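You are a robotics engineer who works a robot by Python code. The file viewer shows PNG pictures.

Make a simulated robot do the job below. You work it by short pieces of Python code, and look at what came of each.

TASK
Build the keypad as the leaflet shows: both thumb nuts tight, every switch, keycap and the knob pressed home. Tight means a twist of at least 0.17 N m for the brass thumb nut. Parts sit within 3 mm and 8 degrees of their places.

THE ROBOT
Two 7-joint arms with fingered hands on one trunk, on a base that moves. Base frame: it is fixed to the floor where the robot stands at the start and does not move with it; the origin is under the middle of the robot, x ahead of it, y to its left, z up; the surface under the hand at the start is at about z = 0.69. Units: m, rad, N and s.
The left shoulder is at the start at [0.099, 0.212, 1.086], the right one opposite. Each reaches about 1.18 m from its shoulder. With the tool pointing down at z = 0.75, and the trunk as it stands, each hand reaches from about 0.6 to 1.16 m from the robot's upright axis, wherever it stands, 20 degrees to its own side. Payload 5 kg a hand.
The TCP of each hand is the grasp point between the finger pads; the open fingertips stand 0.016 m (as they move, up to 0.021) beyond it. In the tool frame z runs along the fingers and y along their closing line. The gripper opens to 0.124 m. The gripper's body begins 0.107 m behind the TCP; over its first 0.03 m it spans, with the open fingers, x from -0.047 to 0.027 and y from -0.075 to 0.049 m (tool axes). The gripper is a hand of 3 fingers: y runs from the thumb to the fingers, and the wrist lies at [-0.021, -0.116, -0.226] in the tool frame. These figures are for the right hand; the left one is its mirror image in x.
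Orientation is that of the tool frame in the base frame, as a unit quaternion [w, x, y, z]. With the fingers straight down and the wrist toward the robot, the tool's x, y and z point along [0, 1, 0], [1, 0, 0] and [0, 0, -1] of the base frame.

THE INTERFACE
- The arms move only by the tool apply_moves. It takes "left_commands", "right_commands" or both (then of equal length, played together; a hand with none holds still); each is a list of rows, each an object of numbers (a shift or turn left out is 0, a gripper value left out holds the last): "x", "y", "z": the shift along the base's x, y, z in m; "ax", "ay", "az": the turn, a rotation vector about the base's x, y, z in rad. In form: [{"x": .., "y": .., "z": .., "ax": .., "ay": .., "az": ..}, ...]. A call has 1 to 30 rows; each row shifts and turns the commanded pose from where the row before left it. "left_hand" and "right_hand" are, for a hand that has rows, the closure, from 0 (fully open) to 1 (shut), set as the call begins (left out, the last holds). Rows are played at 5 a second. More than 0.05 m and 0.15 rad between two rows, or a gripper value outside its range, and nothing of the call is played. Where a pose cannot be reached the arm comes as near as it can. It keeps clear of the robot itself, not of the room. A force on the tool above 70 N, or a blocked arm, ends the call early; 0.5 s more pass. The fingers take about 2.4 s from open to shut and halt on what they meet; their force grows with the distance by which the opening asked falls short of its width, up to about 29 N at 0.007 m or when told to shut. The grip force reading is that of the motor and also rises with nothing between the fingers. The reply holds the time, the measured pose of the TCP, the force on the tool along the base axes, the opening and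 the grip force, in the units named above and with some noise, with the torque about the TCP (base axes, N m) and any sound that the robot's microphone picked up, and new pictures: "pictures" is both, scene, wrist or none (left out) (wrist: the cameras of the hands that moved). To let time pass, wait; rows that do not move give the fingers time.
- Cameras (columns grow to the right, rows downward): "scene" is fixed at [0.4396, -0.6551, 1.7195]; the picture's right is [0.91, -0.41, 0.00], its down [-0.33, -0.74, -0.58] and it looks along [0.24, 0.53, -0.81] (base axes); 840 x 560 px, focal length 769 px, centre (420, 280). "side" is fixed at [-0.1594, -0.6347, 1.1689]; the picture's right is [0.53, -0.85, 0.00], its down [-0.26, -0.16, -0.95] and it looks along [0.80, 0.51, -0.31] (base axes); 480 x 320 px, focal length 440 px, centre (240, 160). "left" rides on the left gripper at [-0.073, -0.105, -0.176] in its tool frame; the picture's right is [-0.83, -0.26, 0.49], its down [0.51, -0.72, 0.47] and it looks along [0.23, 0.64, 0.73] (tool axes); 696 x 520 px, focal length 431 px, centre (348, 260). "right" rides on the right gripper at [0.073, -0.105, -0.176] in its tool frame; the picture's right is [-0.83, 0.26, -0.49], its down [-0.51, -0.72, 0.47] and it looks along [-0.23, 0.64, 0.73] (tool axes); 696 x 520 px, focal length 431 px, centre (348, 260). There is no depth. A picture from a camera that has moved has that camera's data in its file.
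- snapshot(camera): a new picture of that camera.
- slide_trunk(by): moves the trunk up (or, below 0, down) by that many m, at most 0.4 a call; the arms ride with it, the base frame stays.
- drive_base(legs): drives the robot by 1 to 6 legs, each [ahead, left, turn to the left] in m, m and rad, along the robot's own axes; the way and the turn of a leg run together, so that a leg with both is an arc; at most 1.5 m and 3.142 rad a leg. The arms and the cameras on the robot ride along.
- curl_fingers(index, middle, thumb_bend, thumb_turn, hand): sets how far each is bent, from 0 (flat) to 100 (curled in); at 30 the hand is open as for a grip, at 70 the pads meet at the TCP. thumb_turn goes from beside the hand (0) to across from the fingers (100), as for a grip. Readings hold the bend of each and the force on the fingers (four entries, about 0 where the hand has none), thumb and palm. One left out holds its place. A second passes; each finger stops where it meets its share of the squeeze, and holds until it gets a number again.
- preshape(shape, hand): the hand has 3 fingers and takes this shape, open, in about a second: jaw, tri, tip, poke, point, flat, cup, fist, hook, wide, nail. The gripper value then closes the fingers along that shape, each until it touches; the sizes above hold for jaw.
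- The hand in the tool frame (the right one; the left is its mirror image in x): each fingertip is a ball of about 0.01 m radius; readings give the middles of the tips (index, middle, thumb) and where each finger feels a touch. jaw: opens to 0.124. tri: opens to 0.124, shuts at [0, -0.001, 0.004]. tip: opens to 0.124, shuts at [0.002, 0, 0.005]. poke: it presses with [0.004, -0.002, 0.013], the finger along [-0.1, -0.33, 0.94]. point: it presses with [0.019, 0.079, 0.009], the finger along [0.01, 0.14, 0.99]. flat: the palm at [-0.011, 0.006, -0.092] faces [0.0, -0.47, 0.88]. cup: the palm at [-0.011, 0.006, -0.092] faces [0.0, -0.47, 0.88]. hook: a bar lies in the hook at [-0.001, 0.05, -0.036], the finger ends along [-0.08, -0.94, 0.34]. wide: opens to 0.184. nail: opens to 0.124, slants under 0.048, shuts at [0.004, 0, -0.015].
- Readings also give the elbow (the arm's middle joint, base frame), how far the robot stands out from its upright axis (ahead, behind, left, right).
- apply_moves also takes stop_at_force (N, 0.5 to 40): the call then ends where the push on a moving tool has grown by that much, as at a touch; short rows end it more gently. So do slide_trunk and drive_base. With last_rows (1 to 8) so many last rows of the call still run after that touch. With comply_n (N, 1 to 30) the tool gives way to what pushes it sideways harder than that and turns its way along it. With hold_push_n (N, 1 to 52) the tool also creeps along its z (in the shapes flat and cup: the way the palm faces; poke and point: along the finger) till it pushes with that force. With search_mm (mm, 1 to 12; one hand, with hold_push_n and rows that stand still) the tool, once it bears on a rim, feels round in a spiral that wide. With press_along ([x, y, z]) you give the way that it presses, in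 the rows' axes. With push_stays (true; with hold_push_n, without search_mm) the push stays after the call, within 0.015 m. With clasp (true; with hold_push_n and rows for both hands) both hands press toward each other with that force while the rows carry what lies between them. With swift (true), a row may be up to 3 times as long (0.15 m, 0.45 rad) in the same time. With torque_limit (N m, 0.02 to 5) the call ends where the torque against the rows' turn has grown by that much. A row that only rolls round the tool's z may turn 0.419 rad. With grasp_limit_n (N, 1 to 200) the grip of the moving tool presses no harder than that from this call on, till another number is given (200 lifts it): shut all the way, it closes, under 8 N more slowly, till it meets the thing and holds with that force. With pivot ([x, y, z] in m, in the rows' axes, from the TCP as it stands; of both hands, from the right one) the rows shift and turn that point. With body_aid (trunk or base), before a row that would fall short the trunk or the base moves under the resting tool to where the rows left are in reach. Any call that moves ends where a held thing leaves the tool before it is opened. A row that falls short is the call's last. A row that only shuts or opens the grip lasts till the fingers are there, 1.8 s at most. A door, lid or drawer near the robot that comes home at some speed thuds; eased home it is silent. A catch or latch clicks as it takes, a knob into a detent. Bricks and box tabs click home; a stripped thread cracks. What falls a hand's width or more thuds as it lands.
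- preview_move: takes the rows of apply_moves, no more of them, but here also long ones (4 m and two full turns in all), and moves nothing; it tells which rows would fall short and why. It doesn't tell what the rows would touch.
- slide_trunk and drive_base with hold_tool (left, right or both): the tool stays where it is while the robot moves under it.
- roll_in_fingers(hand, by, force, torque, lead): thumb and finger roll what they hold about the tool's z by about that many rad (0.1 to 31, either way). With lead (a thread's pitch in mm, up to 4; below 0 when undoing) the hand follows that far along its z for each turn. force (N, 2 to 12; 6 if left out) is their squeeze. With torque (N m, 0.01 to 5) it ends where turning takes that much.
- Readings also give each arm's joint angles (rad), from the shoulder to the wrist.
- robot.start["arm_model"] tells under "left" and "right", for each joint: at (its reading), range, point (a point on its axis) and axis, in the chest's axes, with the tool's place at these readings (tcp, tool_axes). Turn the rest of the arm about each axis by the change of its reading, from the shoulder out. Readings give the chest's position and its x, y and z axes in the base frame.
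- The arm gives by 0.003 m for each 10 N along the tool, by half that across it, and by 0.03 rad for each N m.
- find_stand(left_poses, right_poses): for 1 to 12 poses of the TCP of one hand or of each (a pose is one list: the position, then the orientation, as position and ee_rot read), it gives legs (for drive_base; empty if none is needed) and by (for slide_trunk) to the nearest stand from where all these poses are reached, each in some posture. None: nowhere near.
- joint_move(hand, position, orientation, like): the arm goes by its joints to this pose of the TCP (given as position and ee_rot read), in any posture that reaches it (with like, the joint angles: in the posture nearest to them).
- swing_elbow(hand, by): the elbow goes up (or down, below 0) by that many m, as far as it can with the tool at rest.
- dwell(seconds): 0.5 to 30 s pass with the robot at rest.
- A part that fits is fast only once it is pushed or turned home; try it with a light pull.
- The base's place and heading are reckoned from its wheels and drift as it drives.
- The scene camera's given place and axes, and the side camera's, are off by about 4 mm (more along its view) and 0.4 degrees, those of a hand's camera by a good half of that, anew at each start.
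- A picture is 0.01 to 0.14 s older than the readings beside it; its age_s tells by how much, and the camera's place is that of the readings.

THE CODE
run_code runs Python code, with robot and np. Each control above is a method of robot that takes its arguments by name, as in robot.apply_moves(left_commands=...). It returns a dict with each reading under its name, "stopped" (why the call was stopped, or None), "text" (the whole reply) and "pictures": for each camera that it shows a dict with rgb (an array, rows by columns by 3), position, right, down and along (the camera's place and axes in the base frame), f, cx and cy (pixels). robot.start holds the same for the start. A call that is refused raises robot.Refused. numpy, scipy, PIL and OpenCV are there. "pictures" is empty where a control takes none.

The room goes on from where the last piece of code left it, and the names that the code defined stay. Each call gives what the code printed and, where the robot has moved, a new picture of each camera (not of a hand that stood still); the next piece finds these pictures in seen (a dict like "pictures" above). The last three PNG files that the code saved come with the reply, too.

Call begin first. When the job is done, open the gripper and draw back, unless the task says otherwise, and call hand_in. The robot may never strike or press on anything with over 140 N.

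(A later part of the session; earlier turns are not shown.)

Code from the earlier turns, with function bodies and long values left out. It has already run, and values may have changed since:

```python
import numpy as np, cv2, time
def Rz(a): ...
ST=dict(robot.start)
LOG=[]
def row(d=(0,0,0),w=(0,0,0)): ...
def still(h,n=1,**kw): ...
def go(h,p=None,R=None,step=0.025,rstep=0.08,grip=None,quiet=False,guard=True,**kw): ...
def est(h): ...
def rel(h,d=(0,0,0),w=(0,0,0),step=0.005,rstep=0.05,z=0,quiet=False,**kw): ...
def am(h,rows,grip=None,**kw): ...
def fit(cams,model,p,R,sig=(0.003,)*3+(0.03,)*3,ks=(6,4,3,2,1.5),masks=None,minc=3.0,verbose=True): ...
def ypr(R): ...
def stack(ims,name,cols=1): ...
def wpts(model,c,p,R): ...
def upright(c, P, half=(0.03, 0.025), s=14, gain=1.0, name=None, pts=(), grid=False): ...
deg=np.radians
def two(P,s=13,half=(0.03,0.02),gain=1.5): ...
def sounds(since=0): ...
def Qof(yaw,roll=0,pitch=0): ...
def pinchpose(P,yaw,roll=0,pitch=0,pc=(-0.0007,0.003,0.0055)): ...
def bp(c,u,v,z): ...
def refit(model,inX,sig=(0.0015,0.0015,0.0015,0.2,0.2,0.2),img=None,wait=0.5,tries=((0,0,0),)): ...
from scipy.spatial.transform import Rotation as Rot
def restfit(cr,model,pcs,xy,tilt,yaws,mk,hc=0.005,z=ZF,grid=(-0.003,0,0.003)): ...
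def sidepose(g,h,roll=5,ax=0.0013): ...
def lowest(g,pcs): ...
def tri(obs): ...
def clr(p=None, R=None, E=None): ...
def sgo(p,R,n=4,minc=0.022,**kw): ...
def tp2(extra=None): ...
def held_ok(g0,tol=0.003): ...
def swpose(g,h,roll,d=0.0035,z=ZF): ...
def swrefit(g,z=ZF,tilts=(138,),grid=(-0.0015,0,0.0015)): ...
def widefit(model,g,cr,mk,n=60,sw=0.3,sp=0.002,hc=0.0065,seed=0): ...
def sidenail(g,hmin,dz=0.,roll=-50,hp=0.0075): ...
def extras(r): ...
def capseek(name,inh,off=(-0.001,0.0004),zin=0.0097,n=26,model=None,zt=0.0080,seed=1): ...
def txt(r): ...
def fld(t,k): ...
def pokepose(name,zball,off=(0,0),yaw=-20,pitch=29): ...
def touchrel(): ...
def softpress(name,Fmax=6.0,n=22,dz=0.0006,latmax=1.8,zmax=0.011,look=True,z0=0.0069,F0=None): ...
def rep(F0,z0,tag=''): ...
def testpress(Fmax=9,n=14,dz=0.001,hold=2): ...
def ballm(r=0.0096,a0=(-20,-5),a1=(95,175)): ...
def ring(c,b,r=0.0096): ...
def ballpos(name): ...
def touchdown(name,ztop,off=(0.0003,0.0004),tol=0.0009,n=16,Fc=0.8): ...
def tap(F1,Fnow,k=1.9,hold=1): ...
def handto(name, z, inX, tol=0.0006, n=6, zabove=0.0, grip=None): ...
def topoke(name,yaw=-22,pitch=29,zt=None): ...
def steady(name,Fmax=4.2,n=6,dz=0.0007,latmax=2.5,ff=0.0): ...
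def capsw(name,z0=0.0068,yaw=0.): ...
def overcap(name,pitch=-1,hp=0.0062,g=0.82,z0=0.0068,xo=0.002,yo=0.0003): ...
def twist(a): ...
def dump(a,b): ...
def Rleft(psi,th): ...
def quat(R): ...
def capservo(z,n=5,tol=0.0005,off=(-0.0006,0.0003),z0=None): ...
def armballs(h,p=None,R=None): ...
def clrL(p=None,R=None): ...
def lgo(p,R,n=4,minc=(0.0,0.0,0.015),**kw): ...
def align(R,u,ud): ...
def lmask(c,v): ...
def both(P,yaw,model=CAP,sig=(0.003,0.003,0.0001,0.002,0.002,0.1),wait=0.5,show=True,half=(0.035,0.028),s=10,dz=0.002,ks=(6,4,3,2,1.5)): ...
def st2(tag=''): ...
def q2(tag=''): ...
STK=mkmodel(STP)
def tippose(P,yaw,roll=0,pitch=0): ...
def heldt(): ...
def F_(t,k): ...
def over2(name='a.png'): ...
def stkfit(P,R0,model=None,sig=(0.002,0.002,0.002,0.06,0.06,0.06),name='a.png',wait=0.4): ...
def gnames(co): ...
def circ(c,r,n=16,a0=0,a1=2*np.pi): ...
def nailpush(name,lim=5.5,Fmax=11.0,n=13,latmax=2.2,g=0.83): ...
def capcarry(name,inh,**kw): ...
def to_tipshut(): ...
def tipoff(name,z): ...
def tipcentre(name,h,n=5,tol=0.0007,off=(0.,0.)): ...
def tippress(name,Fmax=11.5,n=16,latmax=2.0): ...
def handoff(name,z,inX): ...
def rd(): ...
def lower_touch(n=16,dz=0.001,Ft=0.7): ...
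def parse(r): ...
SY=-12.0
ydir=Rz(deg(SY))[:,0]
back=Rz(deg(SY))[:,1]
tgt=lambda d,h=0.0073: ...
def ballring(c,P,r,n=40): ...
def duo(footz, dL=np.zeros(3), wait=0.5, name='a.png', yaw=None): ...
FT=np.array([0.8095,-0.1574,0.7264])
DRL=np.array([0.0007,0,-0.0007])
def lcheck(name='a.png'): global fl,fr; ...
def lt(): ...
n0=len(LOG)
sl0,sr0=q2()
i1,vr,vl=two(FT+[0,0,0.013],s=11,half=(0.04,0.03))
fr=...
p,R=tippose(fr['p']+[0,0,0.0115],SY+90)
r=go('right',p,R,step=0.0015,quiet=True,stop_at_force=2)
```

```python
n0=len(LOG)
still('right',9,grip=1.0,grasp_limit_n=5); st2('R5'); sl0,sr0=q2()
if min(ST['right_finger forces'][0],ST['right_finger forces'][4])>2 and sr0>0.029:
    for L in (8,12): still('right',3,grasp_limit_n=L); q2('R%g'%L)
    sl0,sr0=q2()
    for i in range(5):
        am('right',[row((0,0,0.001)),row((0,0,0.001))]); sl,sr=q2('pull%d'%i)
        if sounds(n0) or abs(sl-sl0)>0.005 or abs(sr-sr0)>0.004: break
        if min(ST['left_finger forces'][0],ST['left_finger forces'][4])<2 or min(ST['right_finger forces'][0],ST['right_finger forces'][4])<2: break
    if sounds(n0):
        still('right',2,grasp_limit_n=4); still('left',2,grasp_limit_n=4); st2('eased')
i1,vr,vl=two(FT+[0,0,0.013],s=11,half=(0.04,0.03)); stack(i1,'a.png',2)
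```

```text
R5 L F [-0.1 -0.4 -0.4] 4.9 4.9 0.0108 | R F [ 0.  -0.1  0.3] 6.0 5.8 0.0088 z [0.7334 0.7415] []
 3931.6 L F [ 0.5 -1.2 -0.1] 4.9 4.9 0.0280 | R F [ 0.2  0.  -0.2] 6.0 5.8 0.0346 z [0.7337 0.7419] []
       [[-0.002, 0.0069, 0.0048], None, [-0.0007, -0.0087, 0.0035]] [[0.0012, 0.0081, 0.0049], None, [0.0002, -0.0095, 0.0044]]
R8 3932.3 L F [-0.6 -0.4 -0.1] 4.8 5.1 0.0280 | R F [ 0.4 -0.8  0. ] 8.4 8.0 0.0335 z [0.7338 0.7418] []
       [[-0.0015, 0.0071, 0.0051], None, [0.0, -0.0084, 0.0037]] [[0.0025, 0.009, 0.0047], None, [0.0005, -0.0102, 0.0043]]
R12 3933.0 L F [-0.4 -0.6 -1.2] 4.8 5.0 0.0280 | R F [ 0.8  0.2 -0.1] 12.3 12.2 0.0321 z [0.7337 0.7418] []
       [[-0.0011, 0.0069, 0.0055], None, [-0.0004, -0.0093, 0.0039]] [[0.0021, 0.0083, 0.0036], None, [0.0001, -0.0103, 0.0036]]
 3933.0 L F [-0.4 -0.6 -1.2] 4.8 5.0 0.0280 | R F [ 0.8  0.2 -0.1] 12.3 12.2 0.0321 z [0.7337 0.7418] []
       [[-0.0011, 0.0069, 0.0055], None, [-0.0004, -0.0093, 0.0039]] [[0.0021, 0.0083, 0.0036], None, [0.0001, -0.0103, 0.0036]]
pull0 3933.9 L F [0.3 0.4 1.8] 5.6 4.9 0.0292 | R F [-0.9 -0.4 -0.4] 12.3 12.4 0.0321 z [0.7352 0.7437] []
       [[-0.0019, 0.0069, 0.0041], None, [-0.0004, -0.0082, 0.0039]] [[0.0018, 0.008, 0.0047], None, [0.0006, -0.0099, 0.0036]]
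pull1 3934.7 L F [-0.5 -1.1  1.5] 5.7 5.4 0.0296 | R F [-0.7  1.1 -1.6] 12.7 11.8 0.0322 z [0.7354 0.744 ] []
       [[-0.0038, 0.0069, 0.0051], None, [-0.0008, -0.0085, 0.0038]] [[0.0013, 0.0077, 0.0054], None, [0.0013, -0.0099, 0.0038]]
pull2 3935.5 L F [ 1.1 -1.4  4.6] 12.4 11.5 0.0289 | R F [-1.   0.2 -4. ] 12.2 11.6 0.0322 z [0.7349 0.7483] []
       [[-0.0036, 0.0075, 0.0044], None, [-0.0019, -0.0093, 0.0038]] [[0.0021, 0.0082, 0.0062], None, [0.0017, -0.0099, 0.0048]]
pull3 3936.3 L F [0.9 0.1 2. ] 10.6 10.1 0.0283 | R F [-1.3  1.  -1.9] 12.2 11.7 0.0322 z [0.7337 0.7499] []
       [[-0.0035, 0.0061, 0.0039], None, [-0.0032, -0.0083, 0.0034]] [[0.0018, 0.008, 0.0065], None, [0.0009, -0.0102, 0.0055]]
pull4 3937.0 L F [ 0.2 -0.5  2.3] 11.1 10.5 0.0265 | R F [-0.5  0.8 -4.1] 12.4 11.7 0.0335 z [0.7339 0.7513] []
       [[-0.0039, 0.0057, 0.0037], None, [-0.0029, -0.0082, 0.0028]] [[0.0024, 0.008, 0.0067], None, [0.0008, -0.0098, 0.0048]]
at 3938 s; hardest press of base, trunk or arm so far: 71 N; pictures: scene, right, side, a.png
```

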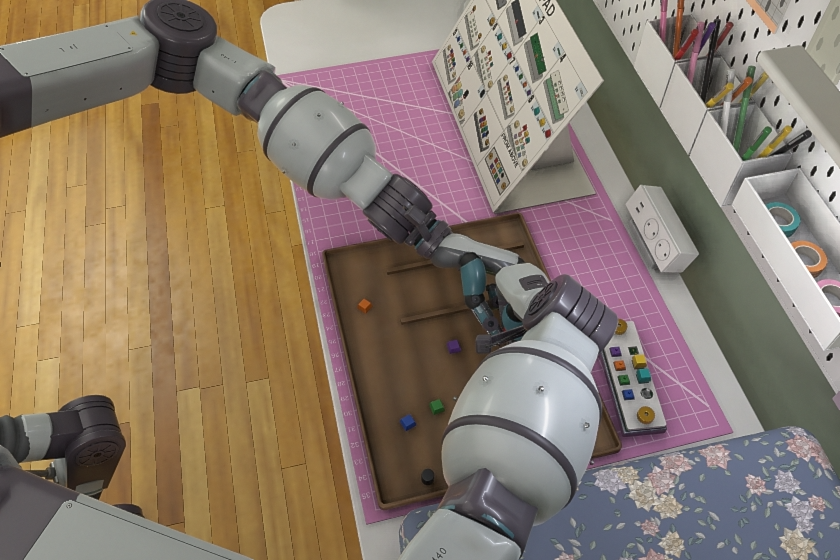

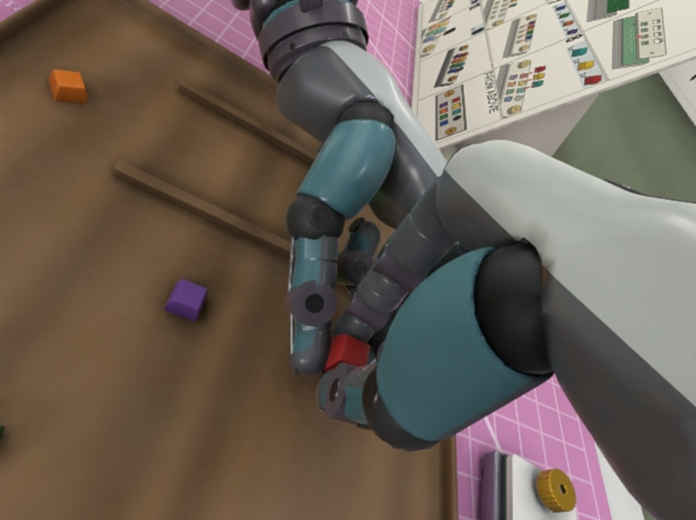

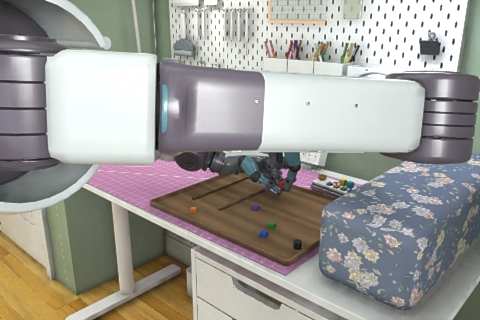

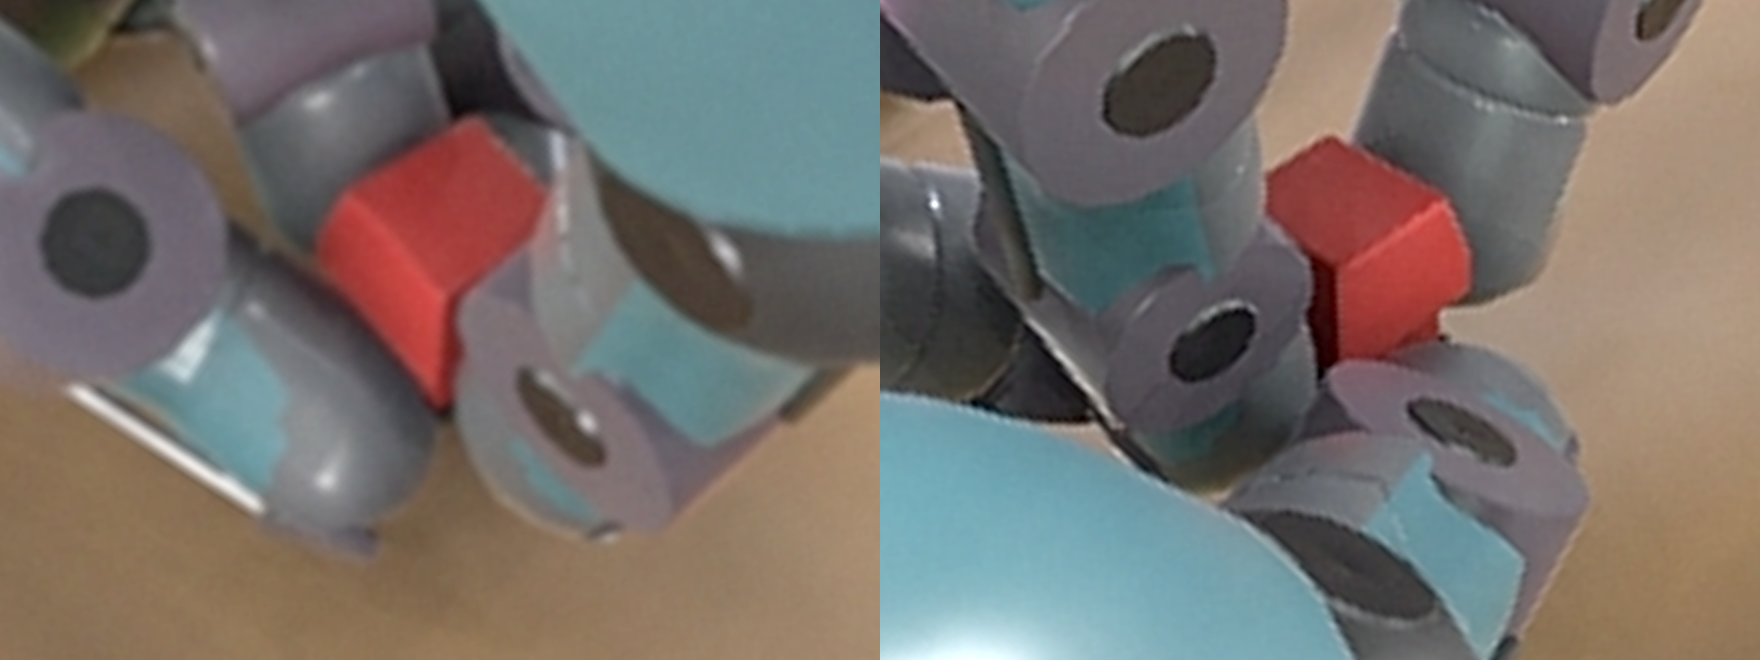

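```python
am('right',[row((0,0,-0.002)),row(),row()]); still('right',2,grasp_limit_n=7); st2('eased')
still('left',5,grip=0.80); st2('Lopen'); q2()
cr,cl,ms,tr,tl=duo(0)
def jointfit(P,R0,dzs=(-0.003,-0.0015,0,0.0015,0.003)):
    cr,cl,ms,tr,tl=duo(0,dL=DRL); best=None
    for dz in dzs:
        g=fit([cr,cl],STK,P+[0,0,dz],R0,sig=(0.0015,0.0015,0.001,0.06,0.06,0.05),masks=ms,verbose=False,ks=(4,3,2,1.5))
        if best is None or g['inl']>best['inl']: best=g
    g=best; g['tl']=(tl-g['p'])@g['R']; g['tr']=(tr-g['p'])@g['R']
    print('  foot',np.round(g['p'],4),np.round(ypr(g['R']),1),g['inl'],g['n'],'left',np.round(g['tl']*1000,1).tolist(),'right',np.round(g['tr']*1000,1).tolist())
    stack([upright(c,g['p']+[0,0,0.01],(0.04,0.03),11,1.5,pts=[wpts(STK,c,g['p'],g['R'])])['im'] for c in (cr,cl)],'a.png',2); return g
DRL=np.array([0.0014,0,0.0])
g=jointfit(np.array([*tr.mean(0)[:2],tr.mean(0)[2]-0.0135]),Rz(deg(SY)))
```

```text
eased L F [ 1.2 -0.6  1.3] 11.9 10.2 0.0084 | R F [-1.   0.7 -1.7] 8.6 7.8 0.0079 z [0.7334 0.7499] []
Lopen L F [-0.3 -0.   0. ] 0.1 0.0 0.025 | R F [-0.4 -0.1  0.1] 8.3 8.4 0.008 z [0.7334 0.7499] []
 3942.5 L F [0.4 0.6 0.6] 0.1 0.0 0.0447 | R F [ 0.6  0.1 -0.3] 8.3 8.4 0.0334 z [0.7332 0.7514] []
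       [[-0.0039, 0.0064, 0.0037], None, [-0.0028, -0.0082, 0.0028]] [[0.0029, 0.0086, 0.0053], None, [0.0009, -0.0096, 0.0039]]
  foot [ 0.8106 -0.1582  0.7334] [-14.4  -0.3   0. ] 134 160 left [[22.6, 3.7, -2.1], [-21.9, -0.4, -0.2]] right [[0.7, 16.7, 11.8], [0.4, -16.8, 12.3]]
at 3944 s; hardest press of base, trunk or arm so far: 71 N; pictures: scene, left, side, a.png
```

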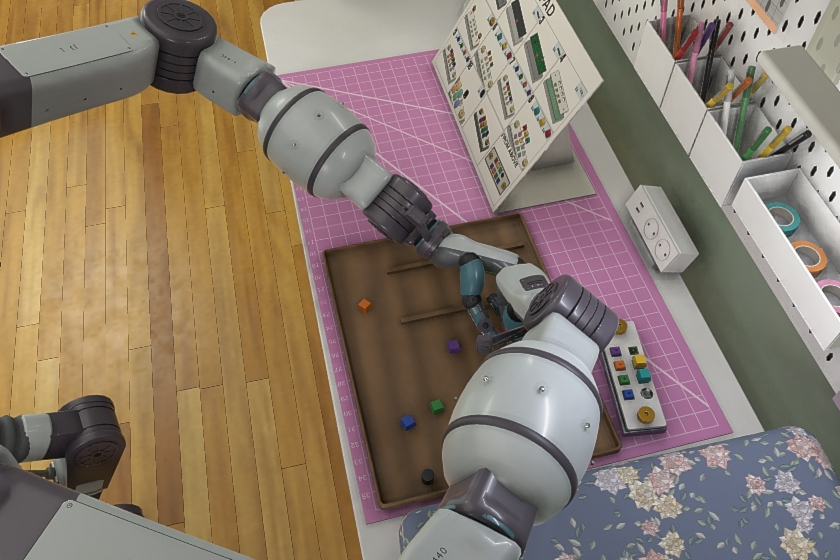

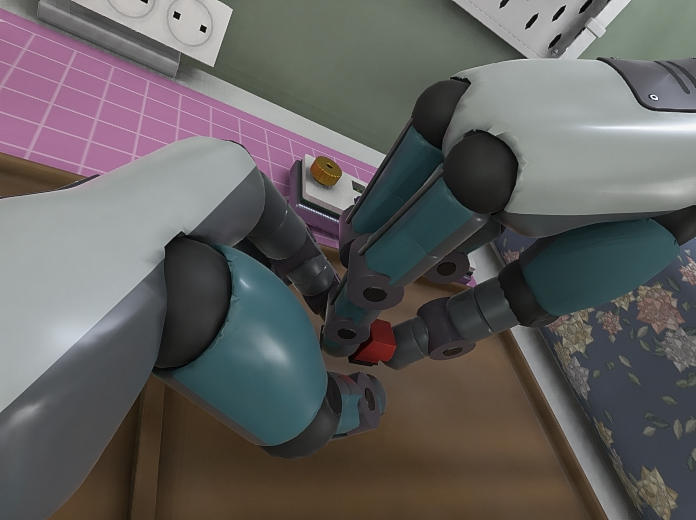

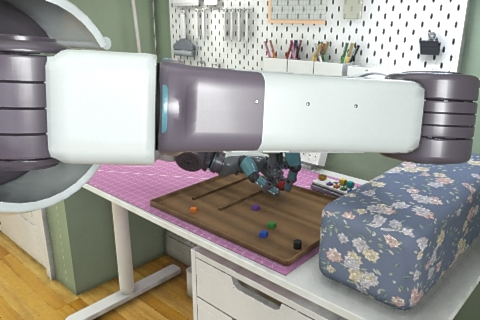

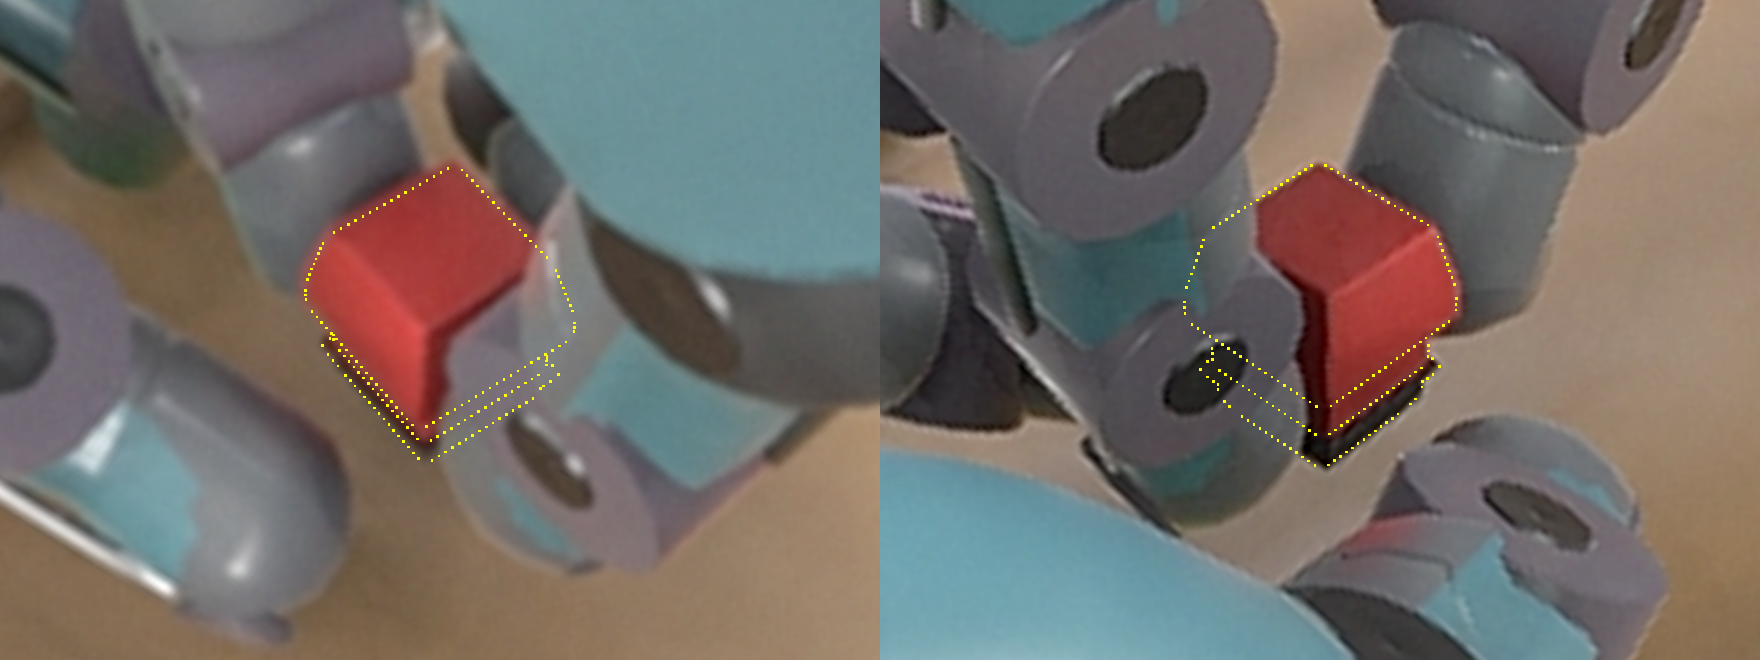

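```python
d=back*0.0012+ydir*0.0002+np.array([0,0,-0.0084])
r=rel('right',d,step=0.002,quiet=True,stop_at_force=2,grasp_limit_n=6); st2('down')
g=jointfit(g['p']+d,g['R'],dzs=(-0.001,0,0.001))
```

```text
down L F [ 0.  -0.1  0.3] 0.1 0.0 0.025 | R F [ 0.3 -0.2  0.1] 7.4 7.4 0.0091 z [0.7334 0.7415] []
  foot [ 0.8112 -0.1572  0.7254] [-15.   -0.1   0.3] 113 142 left [[22.2, 2.8, 6.0], [-22.3, -1.8, 7.8]] right [[-1.1, 16.4, 10.1], [1.7, -16.1, 11.4]]
at 3946 s; hardest press of base, trunk or arm so far: 71 N; pictures: scene, right, side, a.png
```

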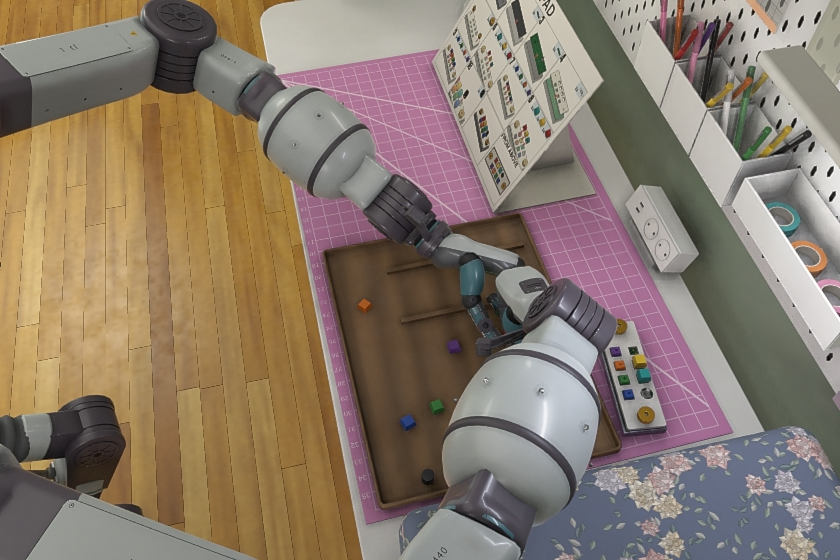

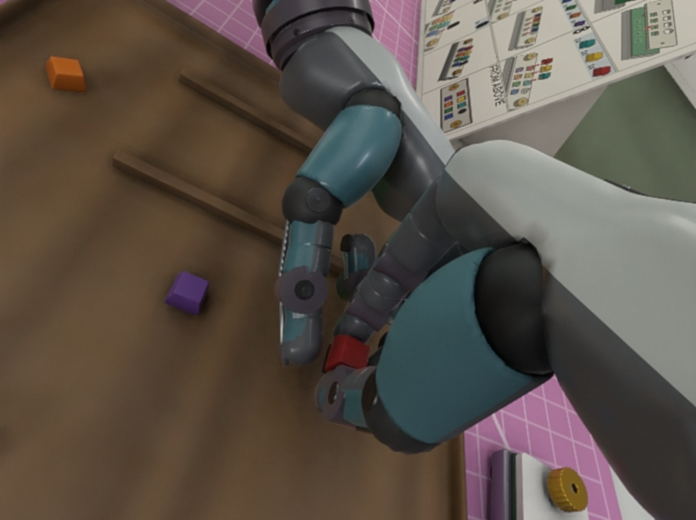

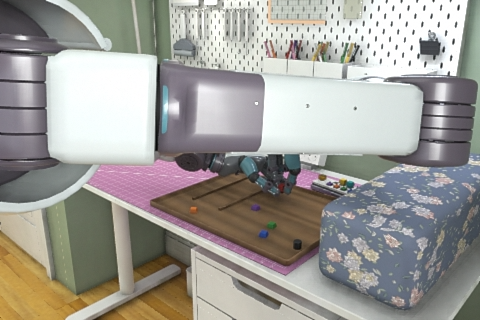

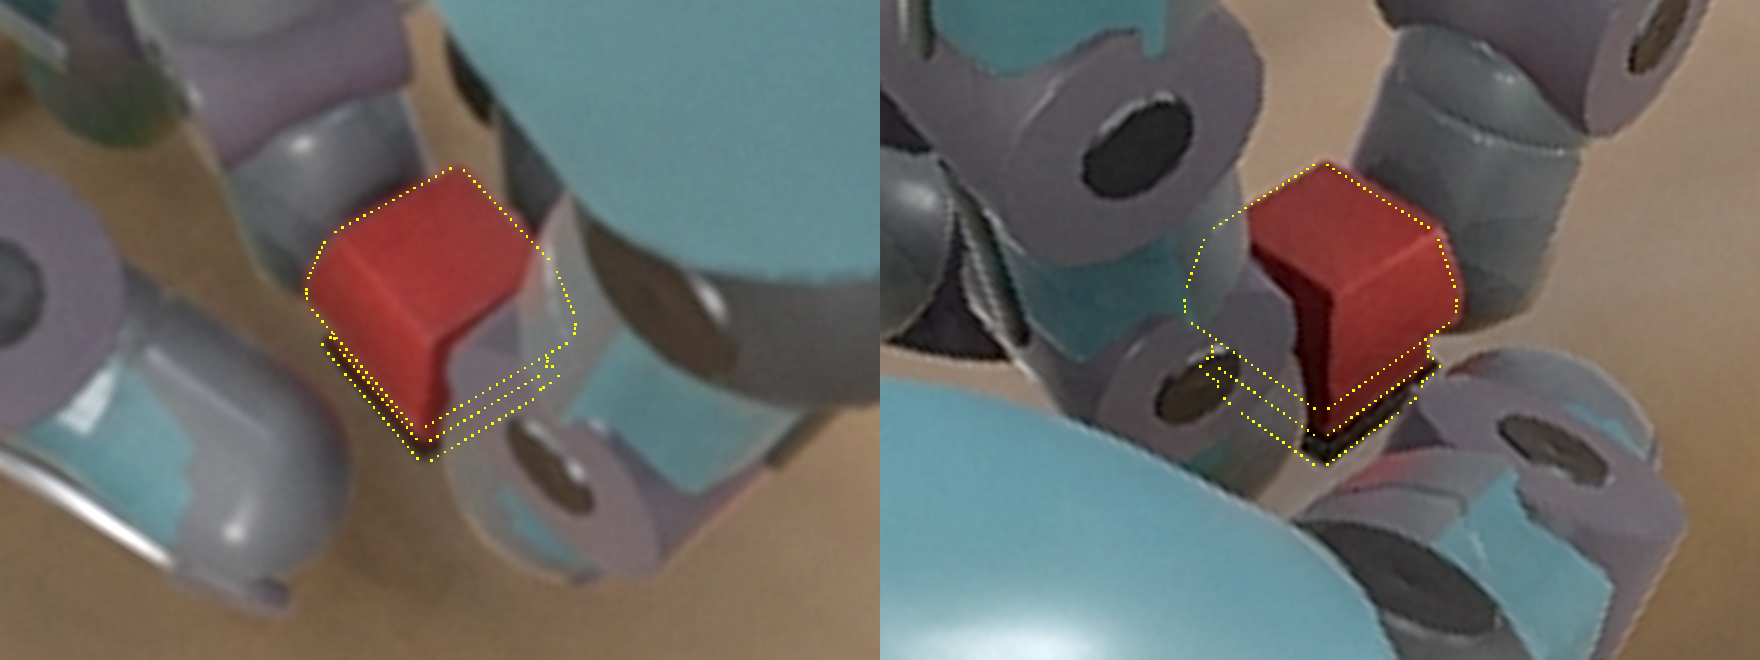

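```python
n0=len(LOG)
still('right',3,grasp_limit_n=12); q2('R12')
still('left',8,grip=1.0,grasp_limit_n=6); q2('L6'); lt()
still('left',3,grasp_limit_n=12); sl0,sr0=q2('L12'); lt()
Lf=lambda: min(ST['left_finger forces'][0],ST['left_finger forces'][4])
if Lf()>3 and Lf()<9:
    for i in range(3):
        am('right',[row((0,0,0.001)),row(),row()]); q2('pre')
        if Lf()>=9 or sounds(n0): break
if Lf()>=9 and not sounds(n0):
    am('right',[row((0,0,0.0024))]*3); q2('pull')
if sounds(n0):
    still('left',2,grasp_limit_n=4); still('right',2,grasp_limit_n=4); st2('eased')
i1,vr,vl=two(FT+[0,0,0.013],s=11,half=(0.04,0.03)); stack(i1,'a.png',2)
```

```text
R12 3946.6 L F [ 0.3 -0.4  0.3] 0.1 0.0 0.0447 | R F [0. 0. 0.] 11.4 11.0 0.0301 z [0.7336 0.7416] []
       [[-0.0039, 0.0064, 0.0037], None, [-0.0028, -0.0082, 0.0028]] [[0.0022, 0.0074, 0.0047], None, [0.0002, -0.0088, 0.0028]]
L6 3949.2 L F [-0.3  0.3 -0.4] 6.5 5.9 0.0320 | R F [-0.5 -0.8  0.1] 11.5 11.1 0.0297 z [0.7336 0.7416] []
       [[-0.0021, 0.0087, 0.0055], None, [-0.0012, -0.008, 0.0036]] [[0.0018, 0.0076, 0.0055], None, [0.001, -0.0083, 0.0029]]
      contact minus ball centre [[-6.2, -0.5, -0.7], [9.1, 0.3, 0.7]]
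L12 3950.0 L F [-0.1 -0.  -0.3] 12.1 11.7 0.0309 | R F [0.3 0.3 0. ] 11.4 11.0 0.0297 z [0.7336 0.7416] []
       [[-0.0024, 0.0076, 0.0048], None, [-0.0005, -0.0082, 0.0041]] [[0.002, 0.0079, 0.0058], None, [0.0007, -0.009, 0.0026]]
      contact minus ball centre [[-6.5, -0.1, -0.2], [8.6, 0.1, 0.0]]
pull 3951.0 L F [0.  0.8 3.1] 10.3 10.5 0.0289 | R F [-1.1 -0.1 -2.8] 12.0 11.5 0.0304 z [0.7352 0.7494] []
       [[-0.0047, 0.0067, 0.0035], None, [-0.0032, -0.0081, 0.0025]] [[0.0013, 0.0091, 0.0052], None, [0.0014, -0.0094, 0.0035]]
at 3951 s; hardest press of base, trunk or arm so far: 71 N; pictures: scene, right, left, side, a.png
```

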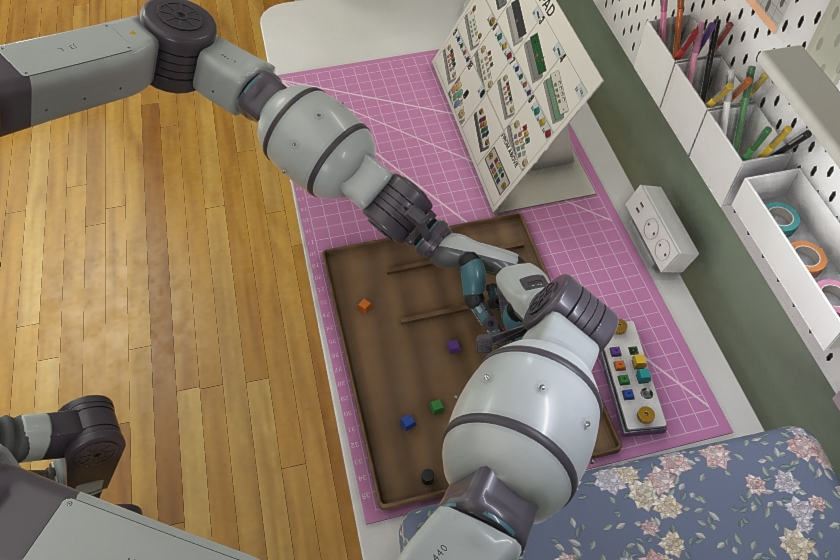

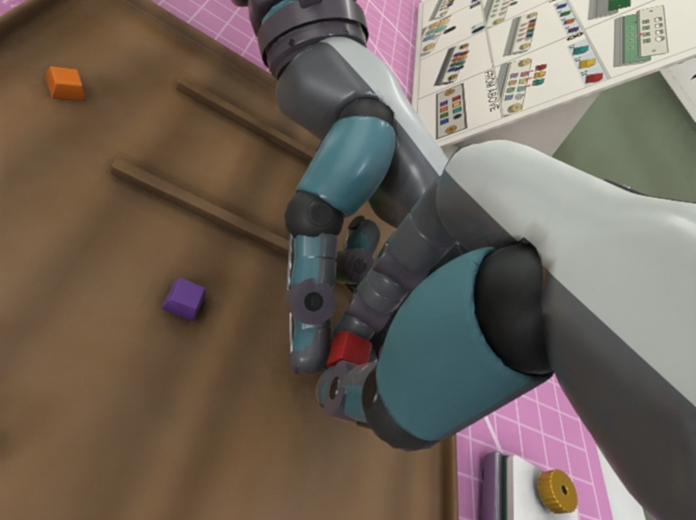

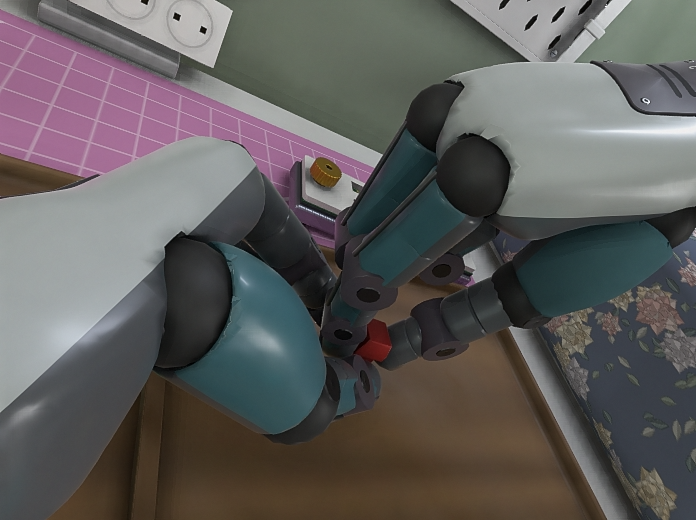

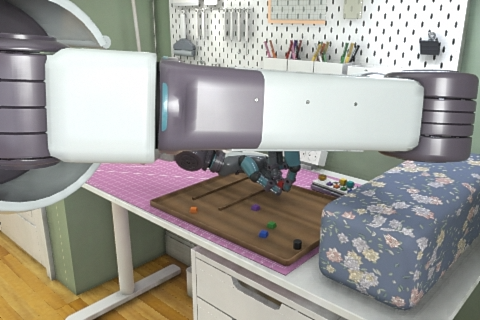

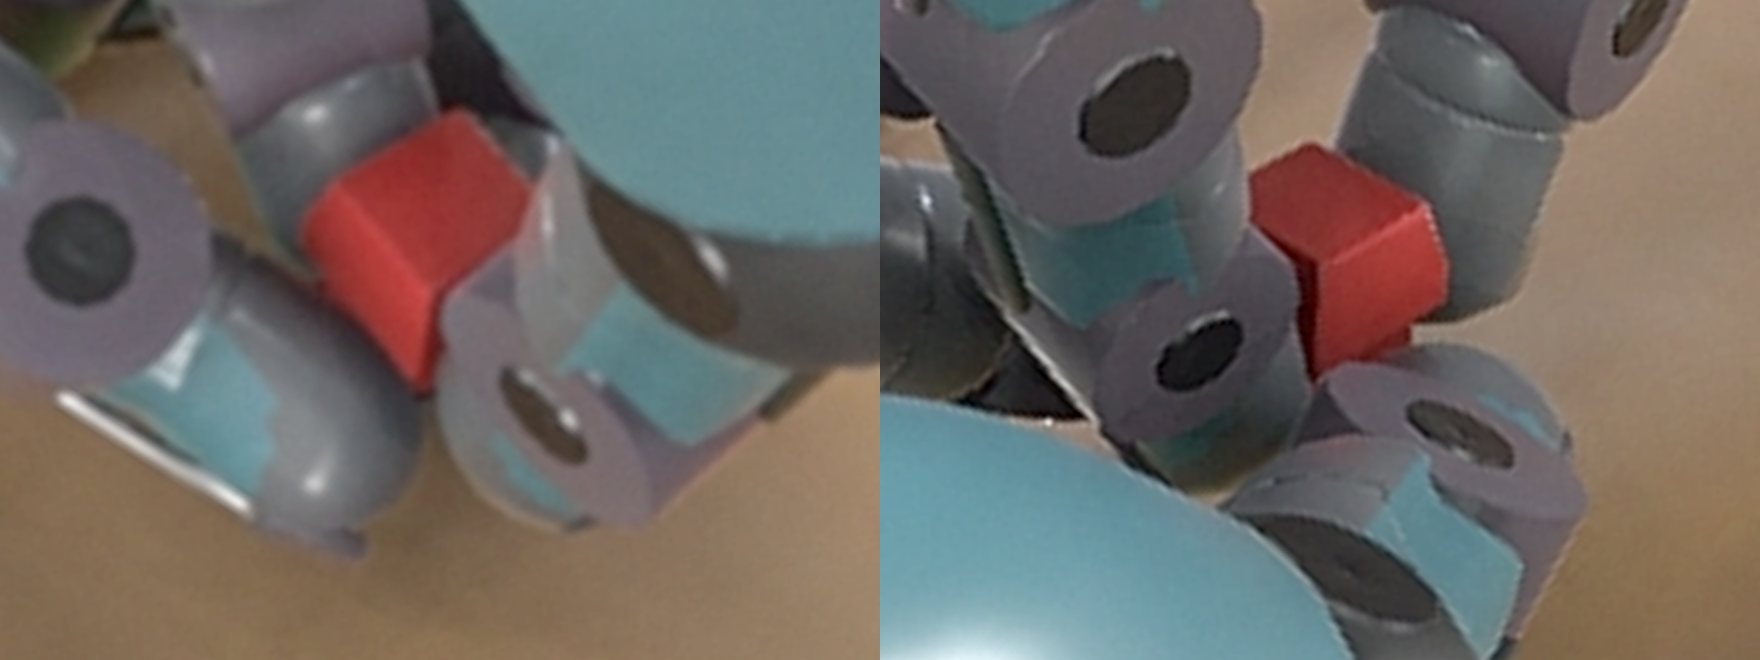

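```python
am('right',[row((0,0,-0.002)),row()]); still('right',2,grasp_limit_n=7)
still('left',5,grip=0.80); st2('Lopen')
rel('left',(0,0,-0.012),step=0.003,quiet=True,stop_at_force=2); print(clrL())
rel('right',(0,0,-0.017),step=0.003,quiet=True,stop_at_force=2); st2('down'); print(clr())
cr,cl,ms,tr,tl=duo(0)
g=jointfit(np.array([*tr.mean(0)[:2],tr.mean(0)[2]-0.0118]),g['R'],dzs=(-0.002,-0.001,0,0.001,0.002))
```

```text
Lopen L F [-0.   0.2  0.1] 0.1 0.0 0.0226 | R F [-0.  -0.1  0. ] 7.4 6.8 0.0075 z [0.7335 0.7469] []
(0.01, 0.098, 0.068, array([0.727, 0.071, 0.811]))
down L F [-0.1 -0.1  0.4] 0.1 0.1 0.0226 | R F [ 0.1 -0.3  0. ] 7.5 7.2 0.0085 z [0.7216 0.7302] []
(np.float64(0.052), np.float64(0.18), np.float64(0.197), array([ 0.796, -0.284,  0.95 ]))
  foot [ 0.8135 -0.1567  0.7125] [-12.8  -4.1  -1. ] 82 141 left [[22.4, 0.3, 5.0], [-24.7, -2.0, 10.0]] right [[-2.2, 14.7, 13.2], [-0.2, -16.3, 13.5]]
at 3960 s; hardest press of base, trunk or arm so far: 71 N; pictures: scene, right, left, side, a.png
```

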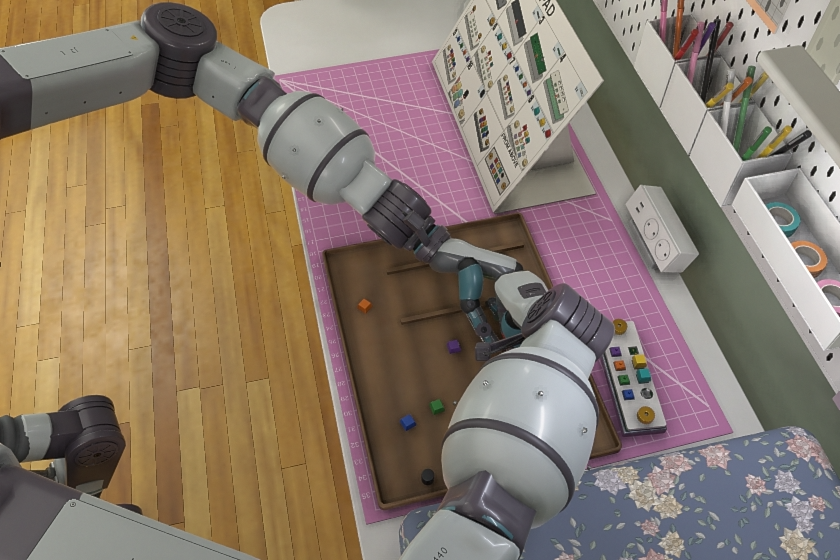

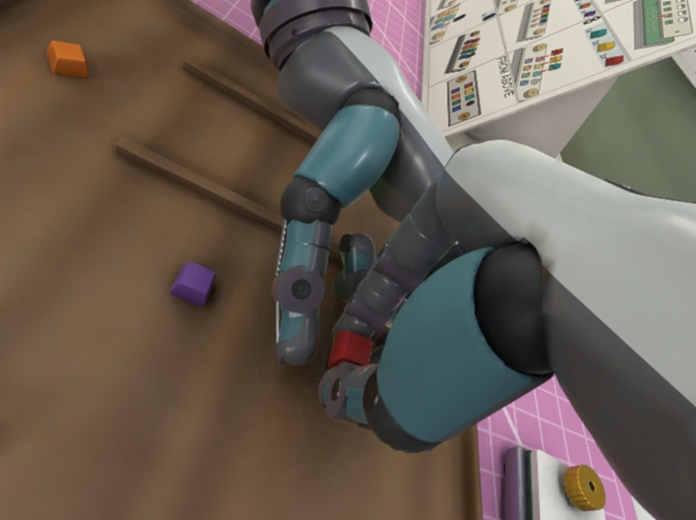

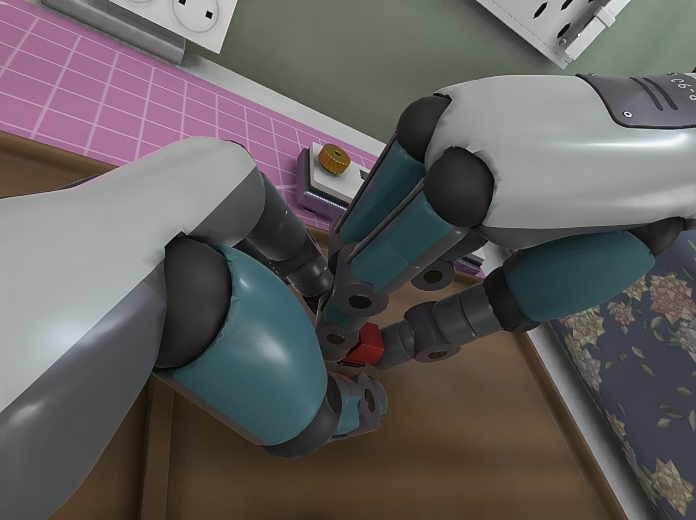

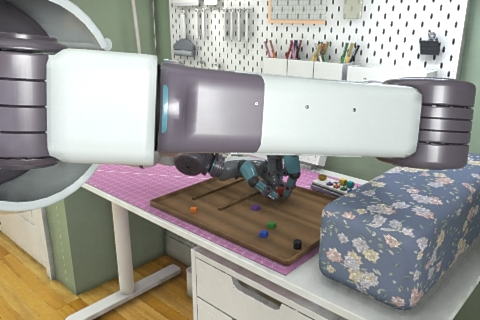

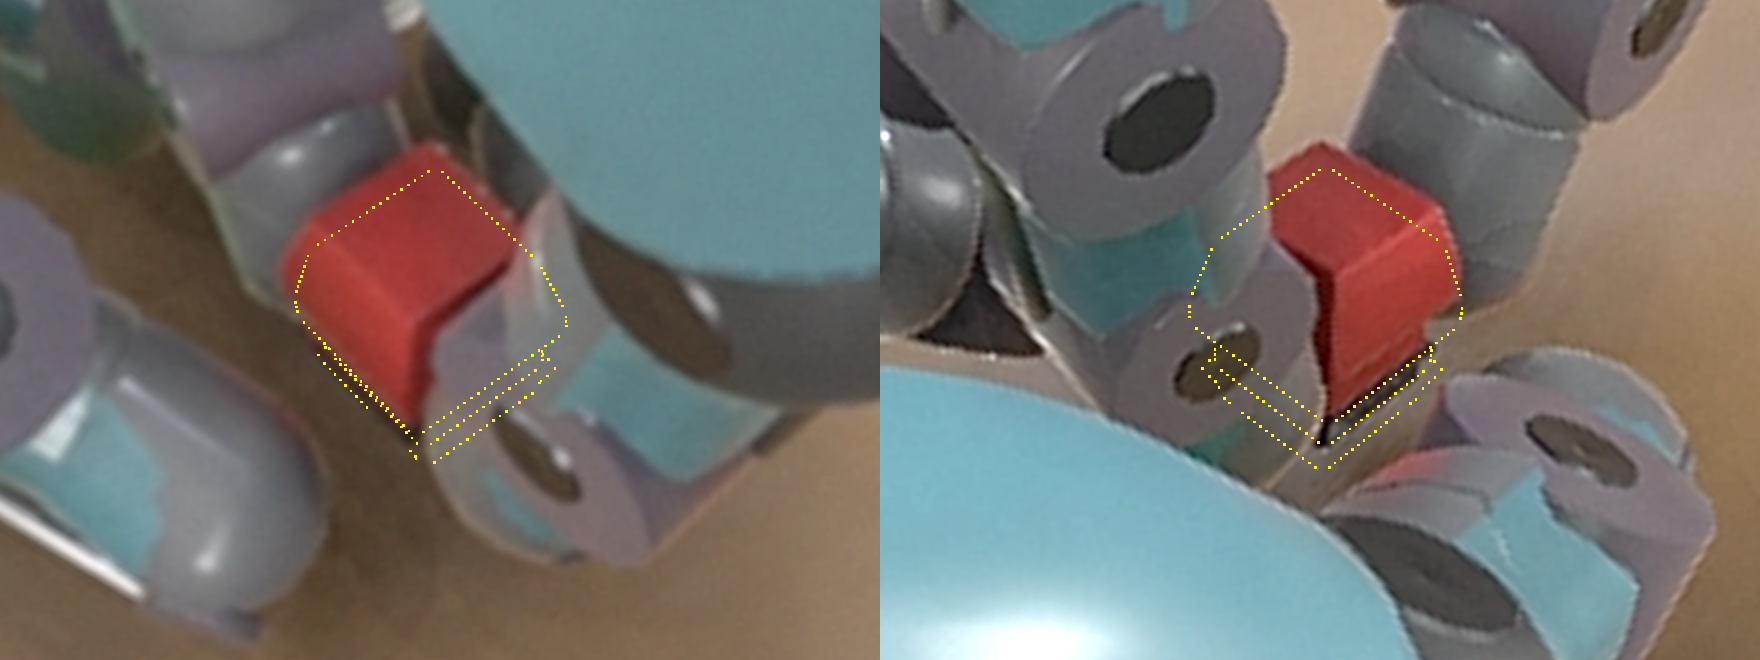

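```python
def widejoint(P,R0,n=40,sp=0.0018,sw=0.06,seed=0):
    cr,cl,ms,tr,tl=duo(0,dL=DRL); rs=np.random.RandomState(seed); out=[]; c0_=P+R0@[0,0,0.013]
    for i in range(n):
        R1=Rot.from_rotvec(rs.randn(3)*sw).as_matrix()@R0; p1=c0_+rs.randn(3)*sp-R1@[0,0,0.013]
        try: out.append(fit([cr,cl],STK,p1,R1,sig=(0.0015,0.0015,0.0012,0.08,0.08,0.06),masks=ms,verbose=False,ks=(4,3,2,1.5)))
        except Exception: pass
    out.sort(key=lambda f:-(f['inl']-0.5*(f['n']-f['inl'])))
    for g in out[:3]:
        g['tl']=(tl-g['p'])@g['R']; g['tr']=(tr-g['p'])@g['R']
        print('  foot',np.round(g['p'],4),np.round(ypr(g['R']),1),g['inl'],g['n'],'left',np.round(g['tl']*1000,1).tolist(),'right',np.round(g['tr']*1000,1).tolist())
    g=out[0]; stack([upright(c,g['p']+[0,0,0.01],(0.04,0.03),11,1.5,pts=[wpts(STK,c,g['p'],g['R'])])['im'] for c in (cr,cl)],'a.png',2); return g
g=widejoint(g['p']+[-0.001,0,0.002],Rz(deg(-13)))
```

```text
foot [ 0.8132 -0.1558  0.716 ] [-12.9  -2.1  -0.3] 91 126 left [[22.6, -0.4, 2.4], [-24.7, -2.7, 5.7]] right [[-2.3, 14.1, 9.5], [-0.3, -16.9, 10.3]]
  foot [ 0.8133 -0.1553  0.716 ] [-11.   -2.1   2.1] 90 126 left [[22.6, -1.6, 2.3], [-24.8, -2.2, 5.8]] right [[-1.8, 14.1, 8.8], [-0.9, -16.9, 10.9]]
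  foot [ 0.8133 -0.1553  0.7161] [-11.1  -2.    2.4] 90 127 left [[22.6, -1.6, 2.3], [-24.7, -2.3, 5.7]] right [[-1.8, 14.0, 8.7], [-0.8, -16.9, 11.0]]
at 3961 s; hardest press of base, trunk or arm so far: 71 N; pictures: scene, side, a.png
```

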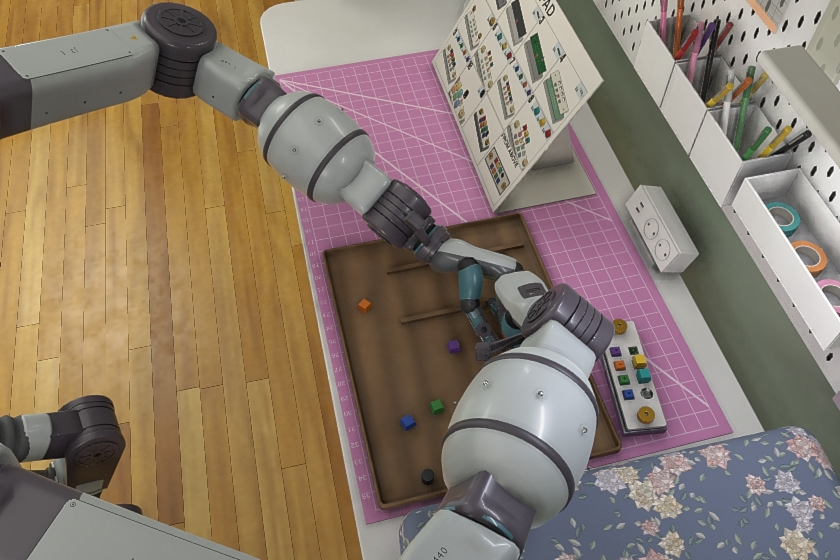

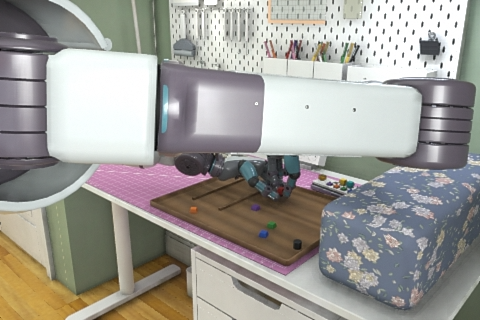

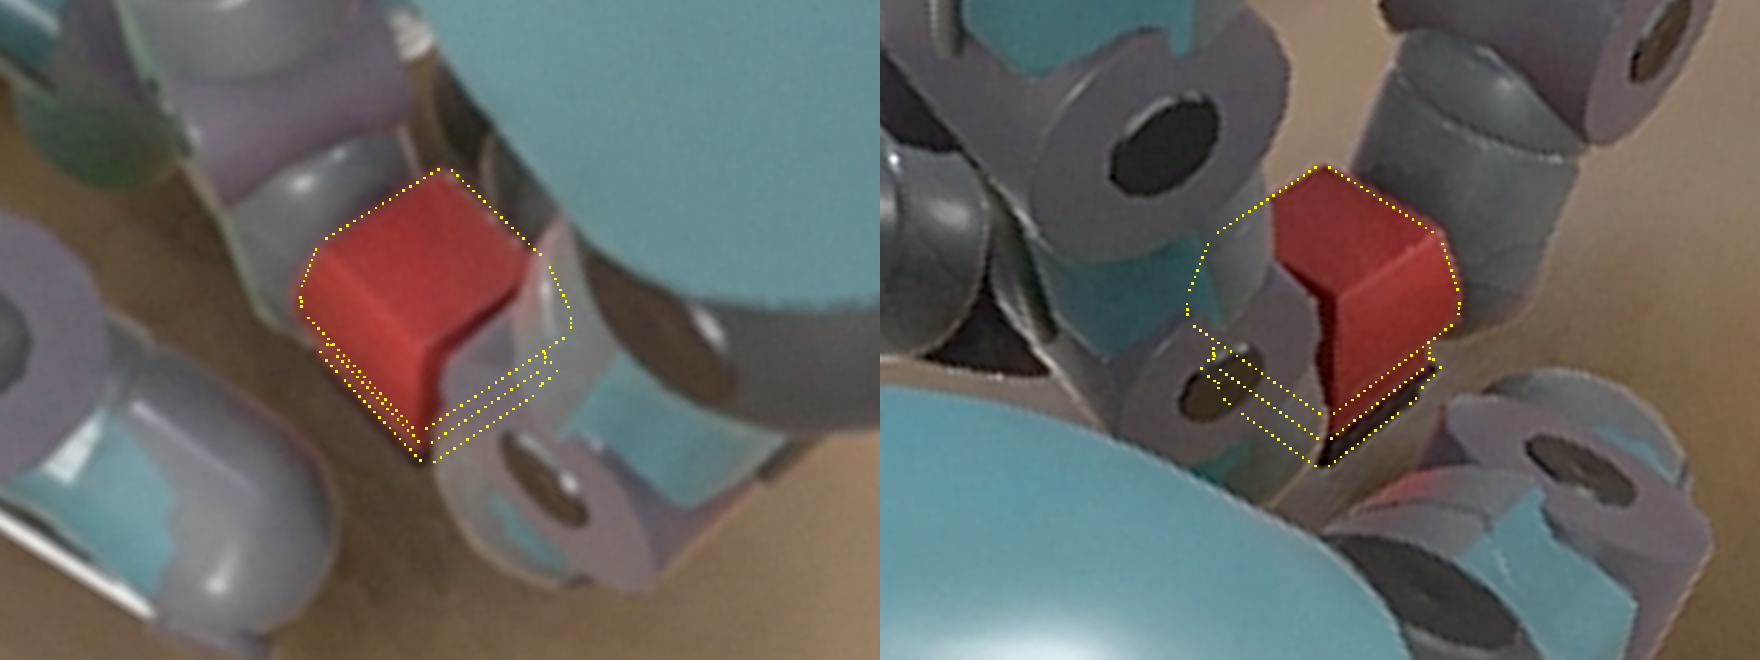

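```python
d=-back*0.0013-ydir*0.0009+np.array([0,0,-0.0037])
r=rel('right',d,step=0.0015,quiet=True,stop_at_force=2); st2('down'); print(ST['right_finger forces'],ST['left_finger forces'])
g=widejoint(g['p']+d,g['R'],n=16,sp=0.001,sw=0.03)
n0=len(LOG)
still('left',8,grip=1.0,grasp_limit_n=4); q2('L4'); lt()
for i in range(3): still('left',2); lt(); print(ST['left_touch'])
```

```text
down L F [ 0.   0.1 -0.5] 0.0 0.1 0.0226 | R F [ 0.  -0.1 -0.2] 7.3 6.8 0.0084 z [0.7216 0.7266] []
[7.3, 0.1, 0.1, 0.1, 6.8, 0.0] [0.0, 0.1, 0.1, 0.1, 0.1, 0.1]
  foot [ 0.8114 -0.1566  0.7118] [-15.3  -1.6  -0.7] 85 132 left [[24.3, 1.7, 6.7], [-22.9, -2.6, 9.6]] right [[-2.4, 13.7, 10.1], [0.9, -17.1, 10.7]]
  foot [ 0.8111 -0.1565  0.7121] [-14.7  -1.3   0.5] 85 133 left [[24.6, 1.6, 6.4], [-22.7, -2.2, 9.2]] right [[-2.0, 14.0, 9.5], [1.0, -16.9, 10.7]]
  foot [ 0.81   -0.1572  0.7133] [-15.8  -1.4  -0.2] 82 124 left [[25.3, 2.9, 5.3], [-21.8, -1.8, 8.0]] right [[-1.5, 14.8, 8.5], [2.1, -16.1, 9.4]]
L4 3965.1 L F [ 0.2 -0.8 -0.4] 3.5 3.4 0.0321 | R F [-0.2  0.6  1. ] 7.4 6.5 0.0307 z [0.7219 0.7275] []
       [[-0.005, 0.0084, 0.0035], None, [-0.0026, -0.0098, 0.0036]] [[0.0018, 0.0087, 0.0043], None, [0.0016, -0.008, 0.0045]]
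      contact minus ball centre [[-6.3, 0.1, 3.8], [7.7, -0.7, 1.6]]
      contact minus ball centre [[-6.1, -1.0, 3.8], [6.7, -0.3, 2.0]]
[[-0.0055, 0.0085, 0.0046], None, [-0.0027, -0.0108, 0.003]]
      contact minus ball centre [[-6.3, 0.5, 3.9], [7.0, -0.0, 2.0]]
[[-0.0049, 0.0084, 0.0031], None, [-0.0026, -0.0104, 0.0028]]
      contact minus ball centre [[-6.5, -0.4, 3.6], [7.8, -0.7, 2.0]]
[[-0.005, 0.0081, 0.0041], None, [-0.0029, -0.0097, 0.0034]]
at 3967 s; hardest press of base, trunk or arm so far: 71 N; pictures: scene, right, left, side, a.png
```

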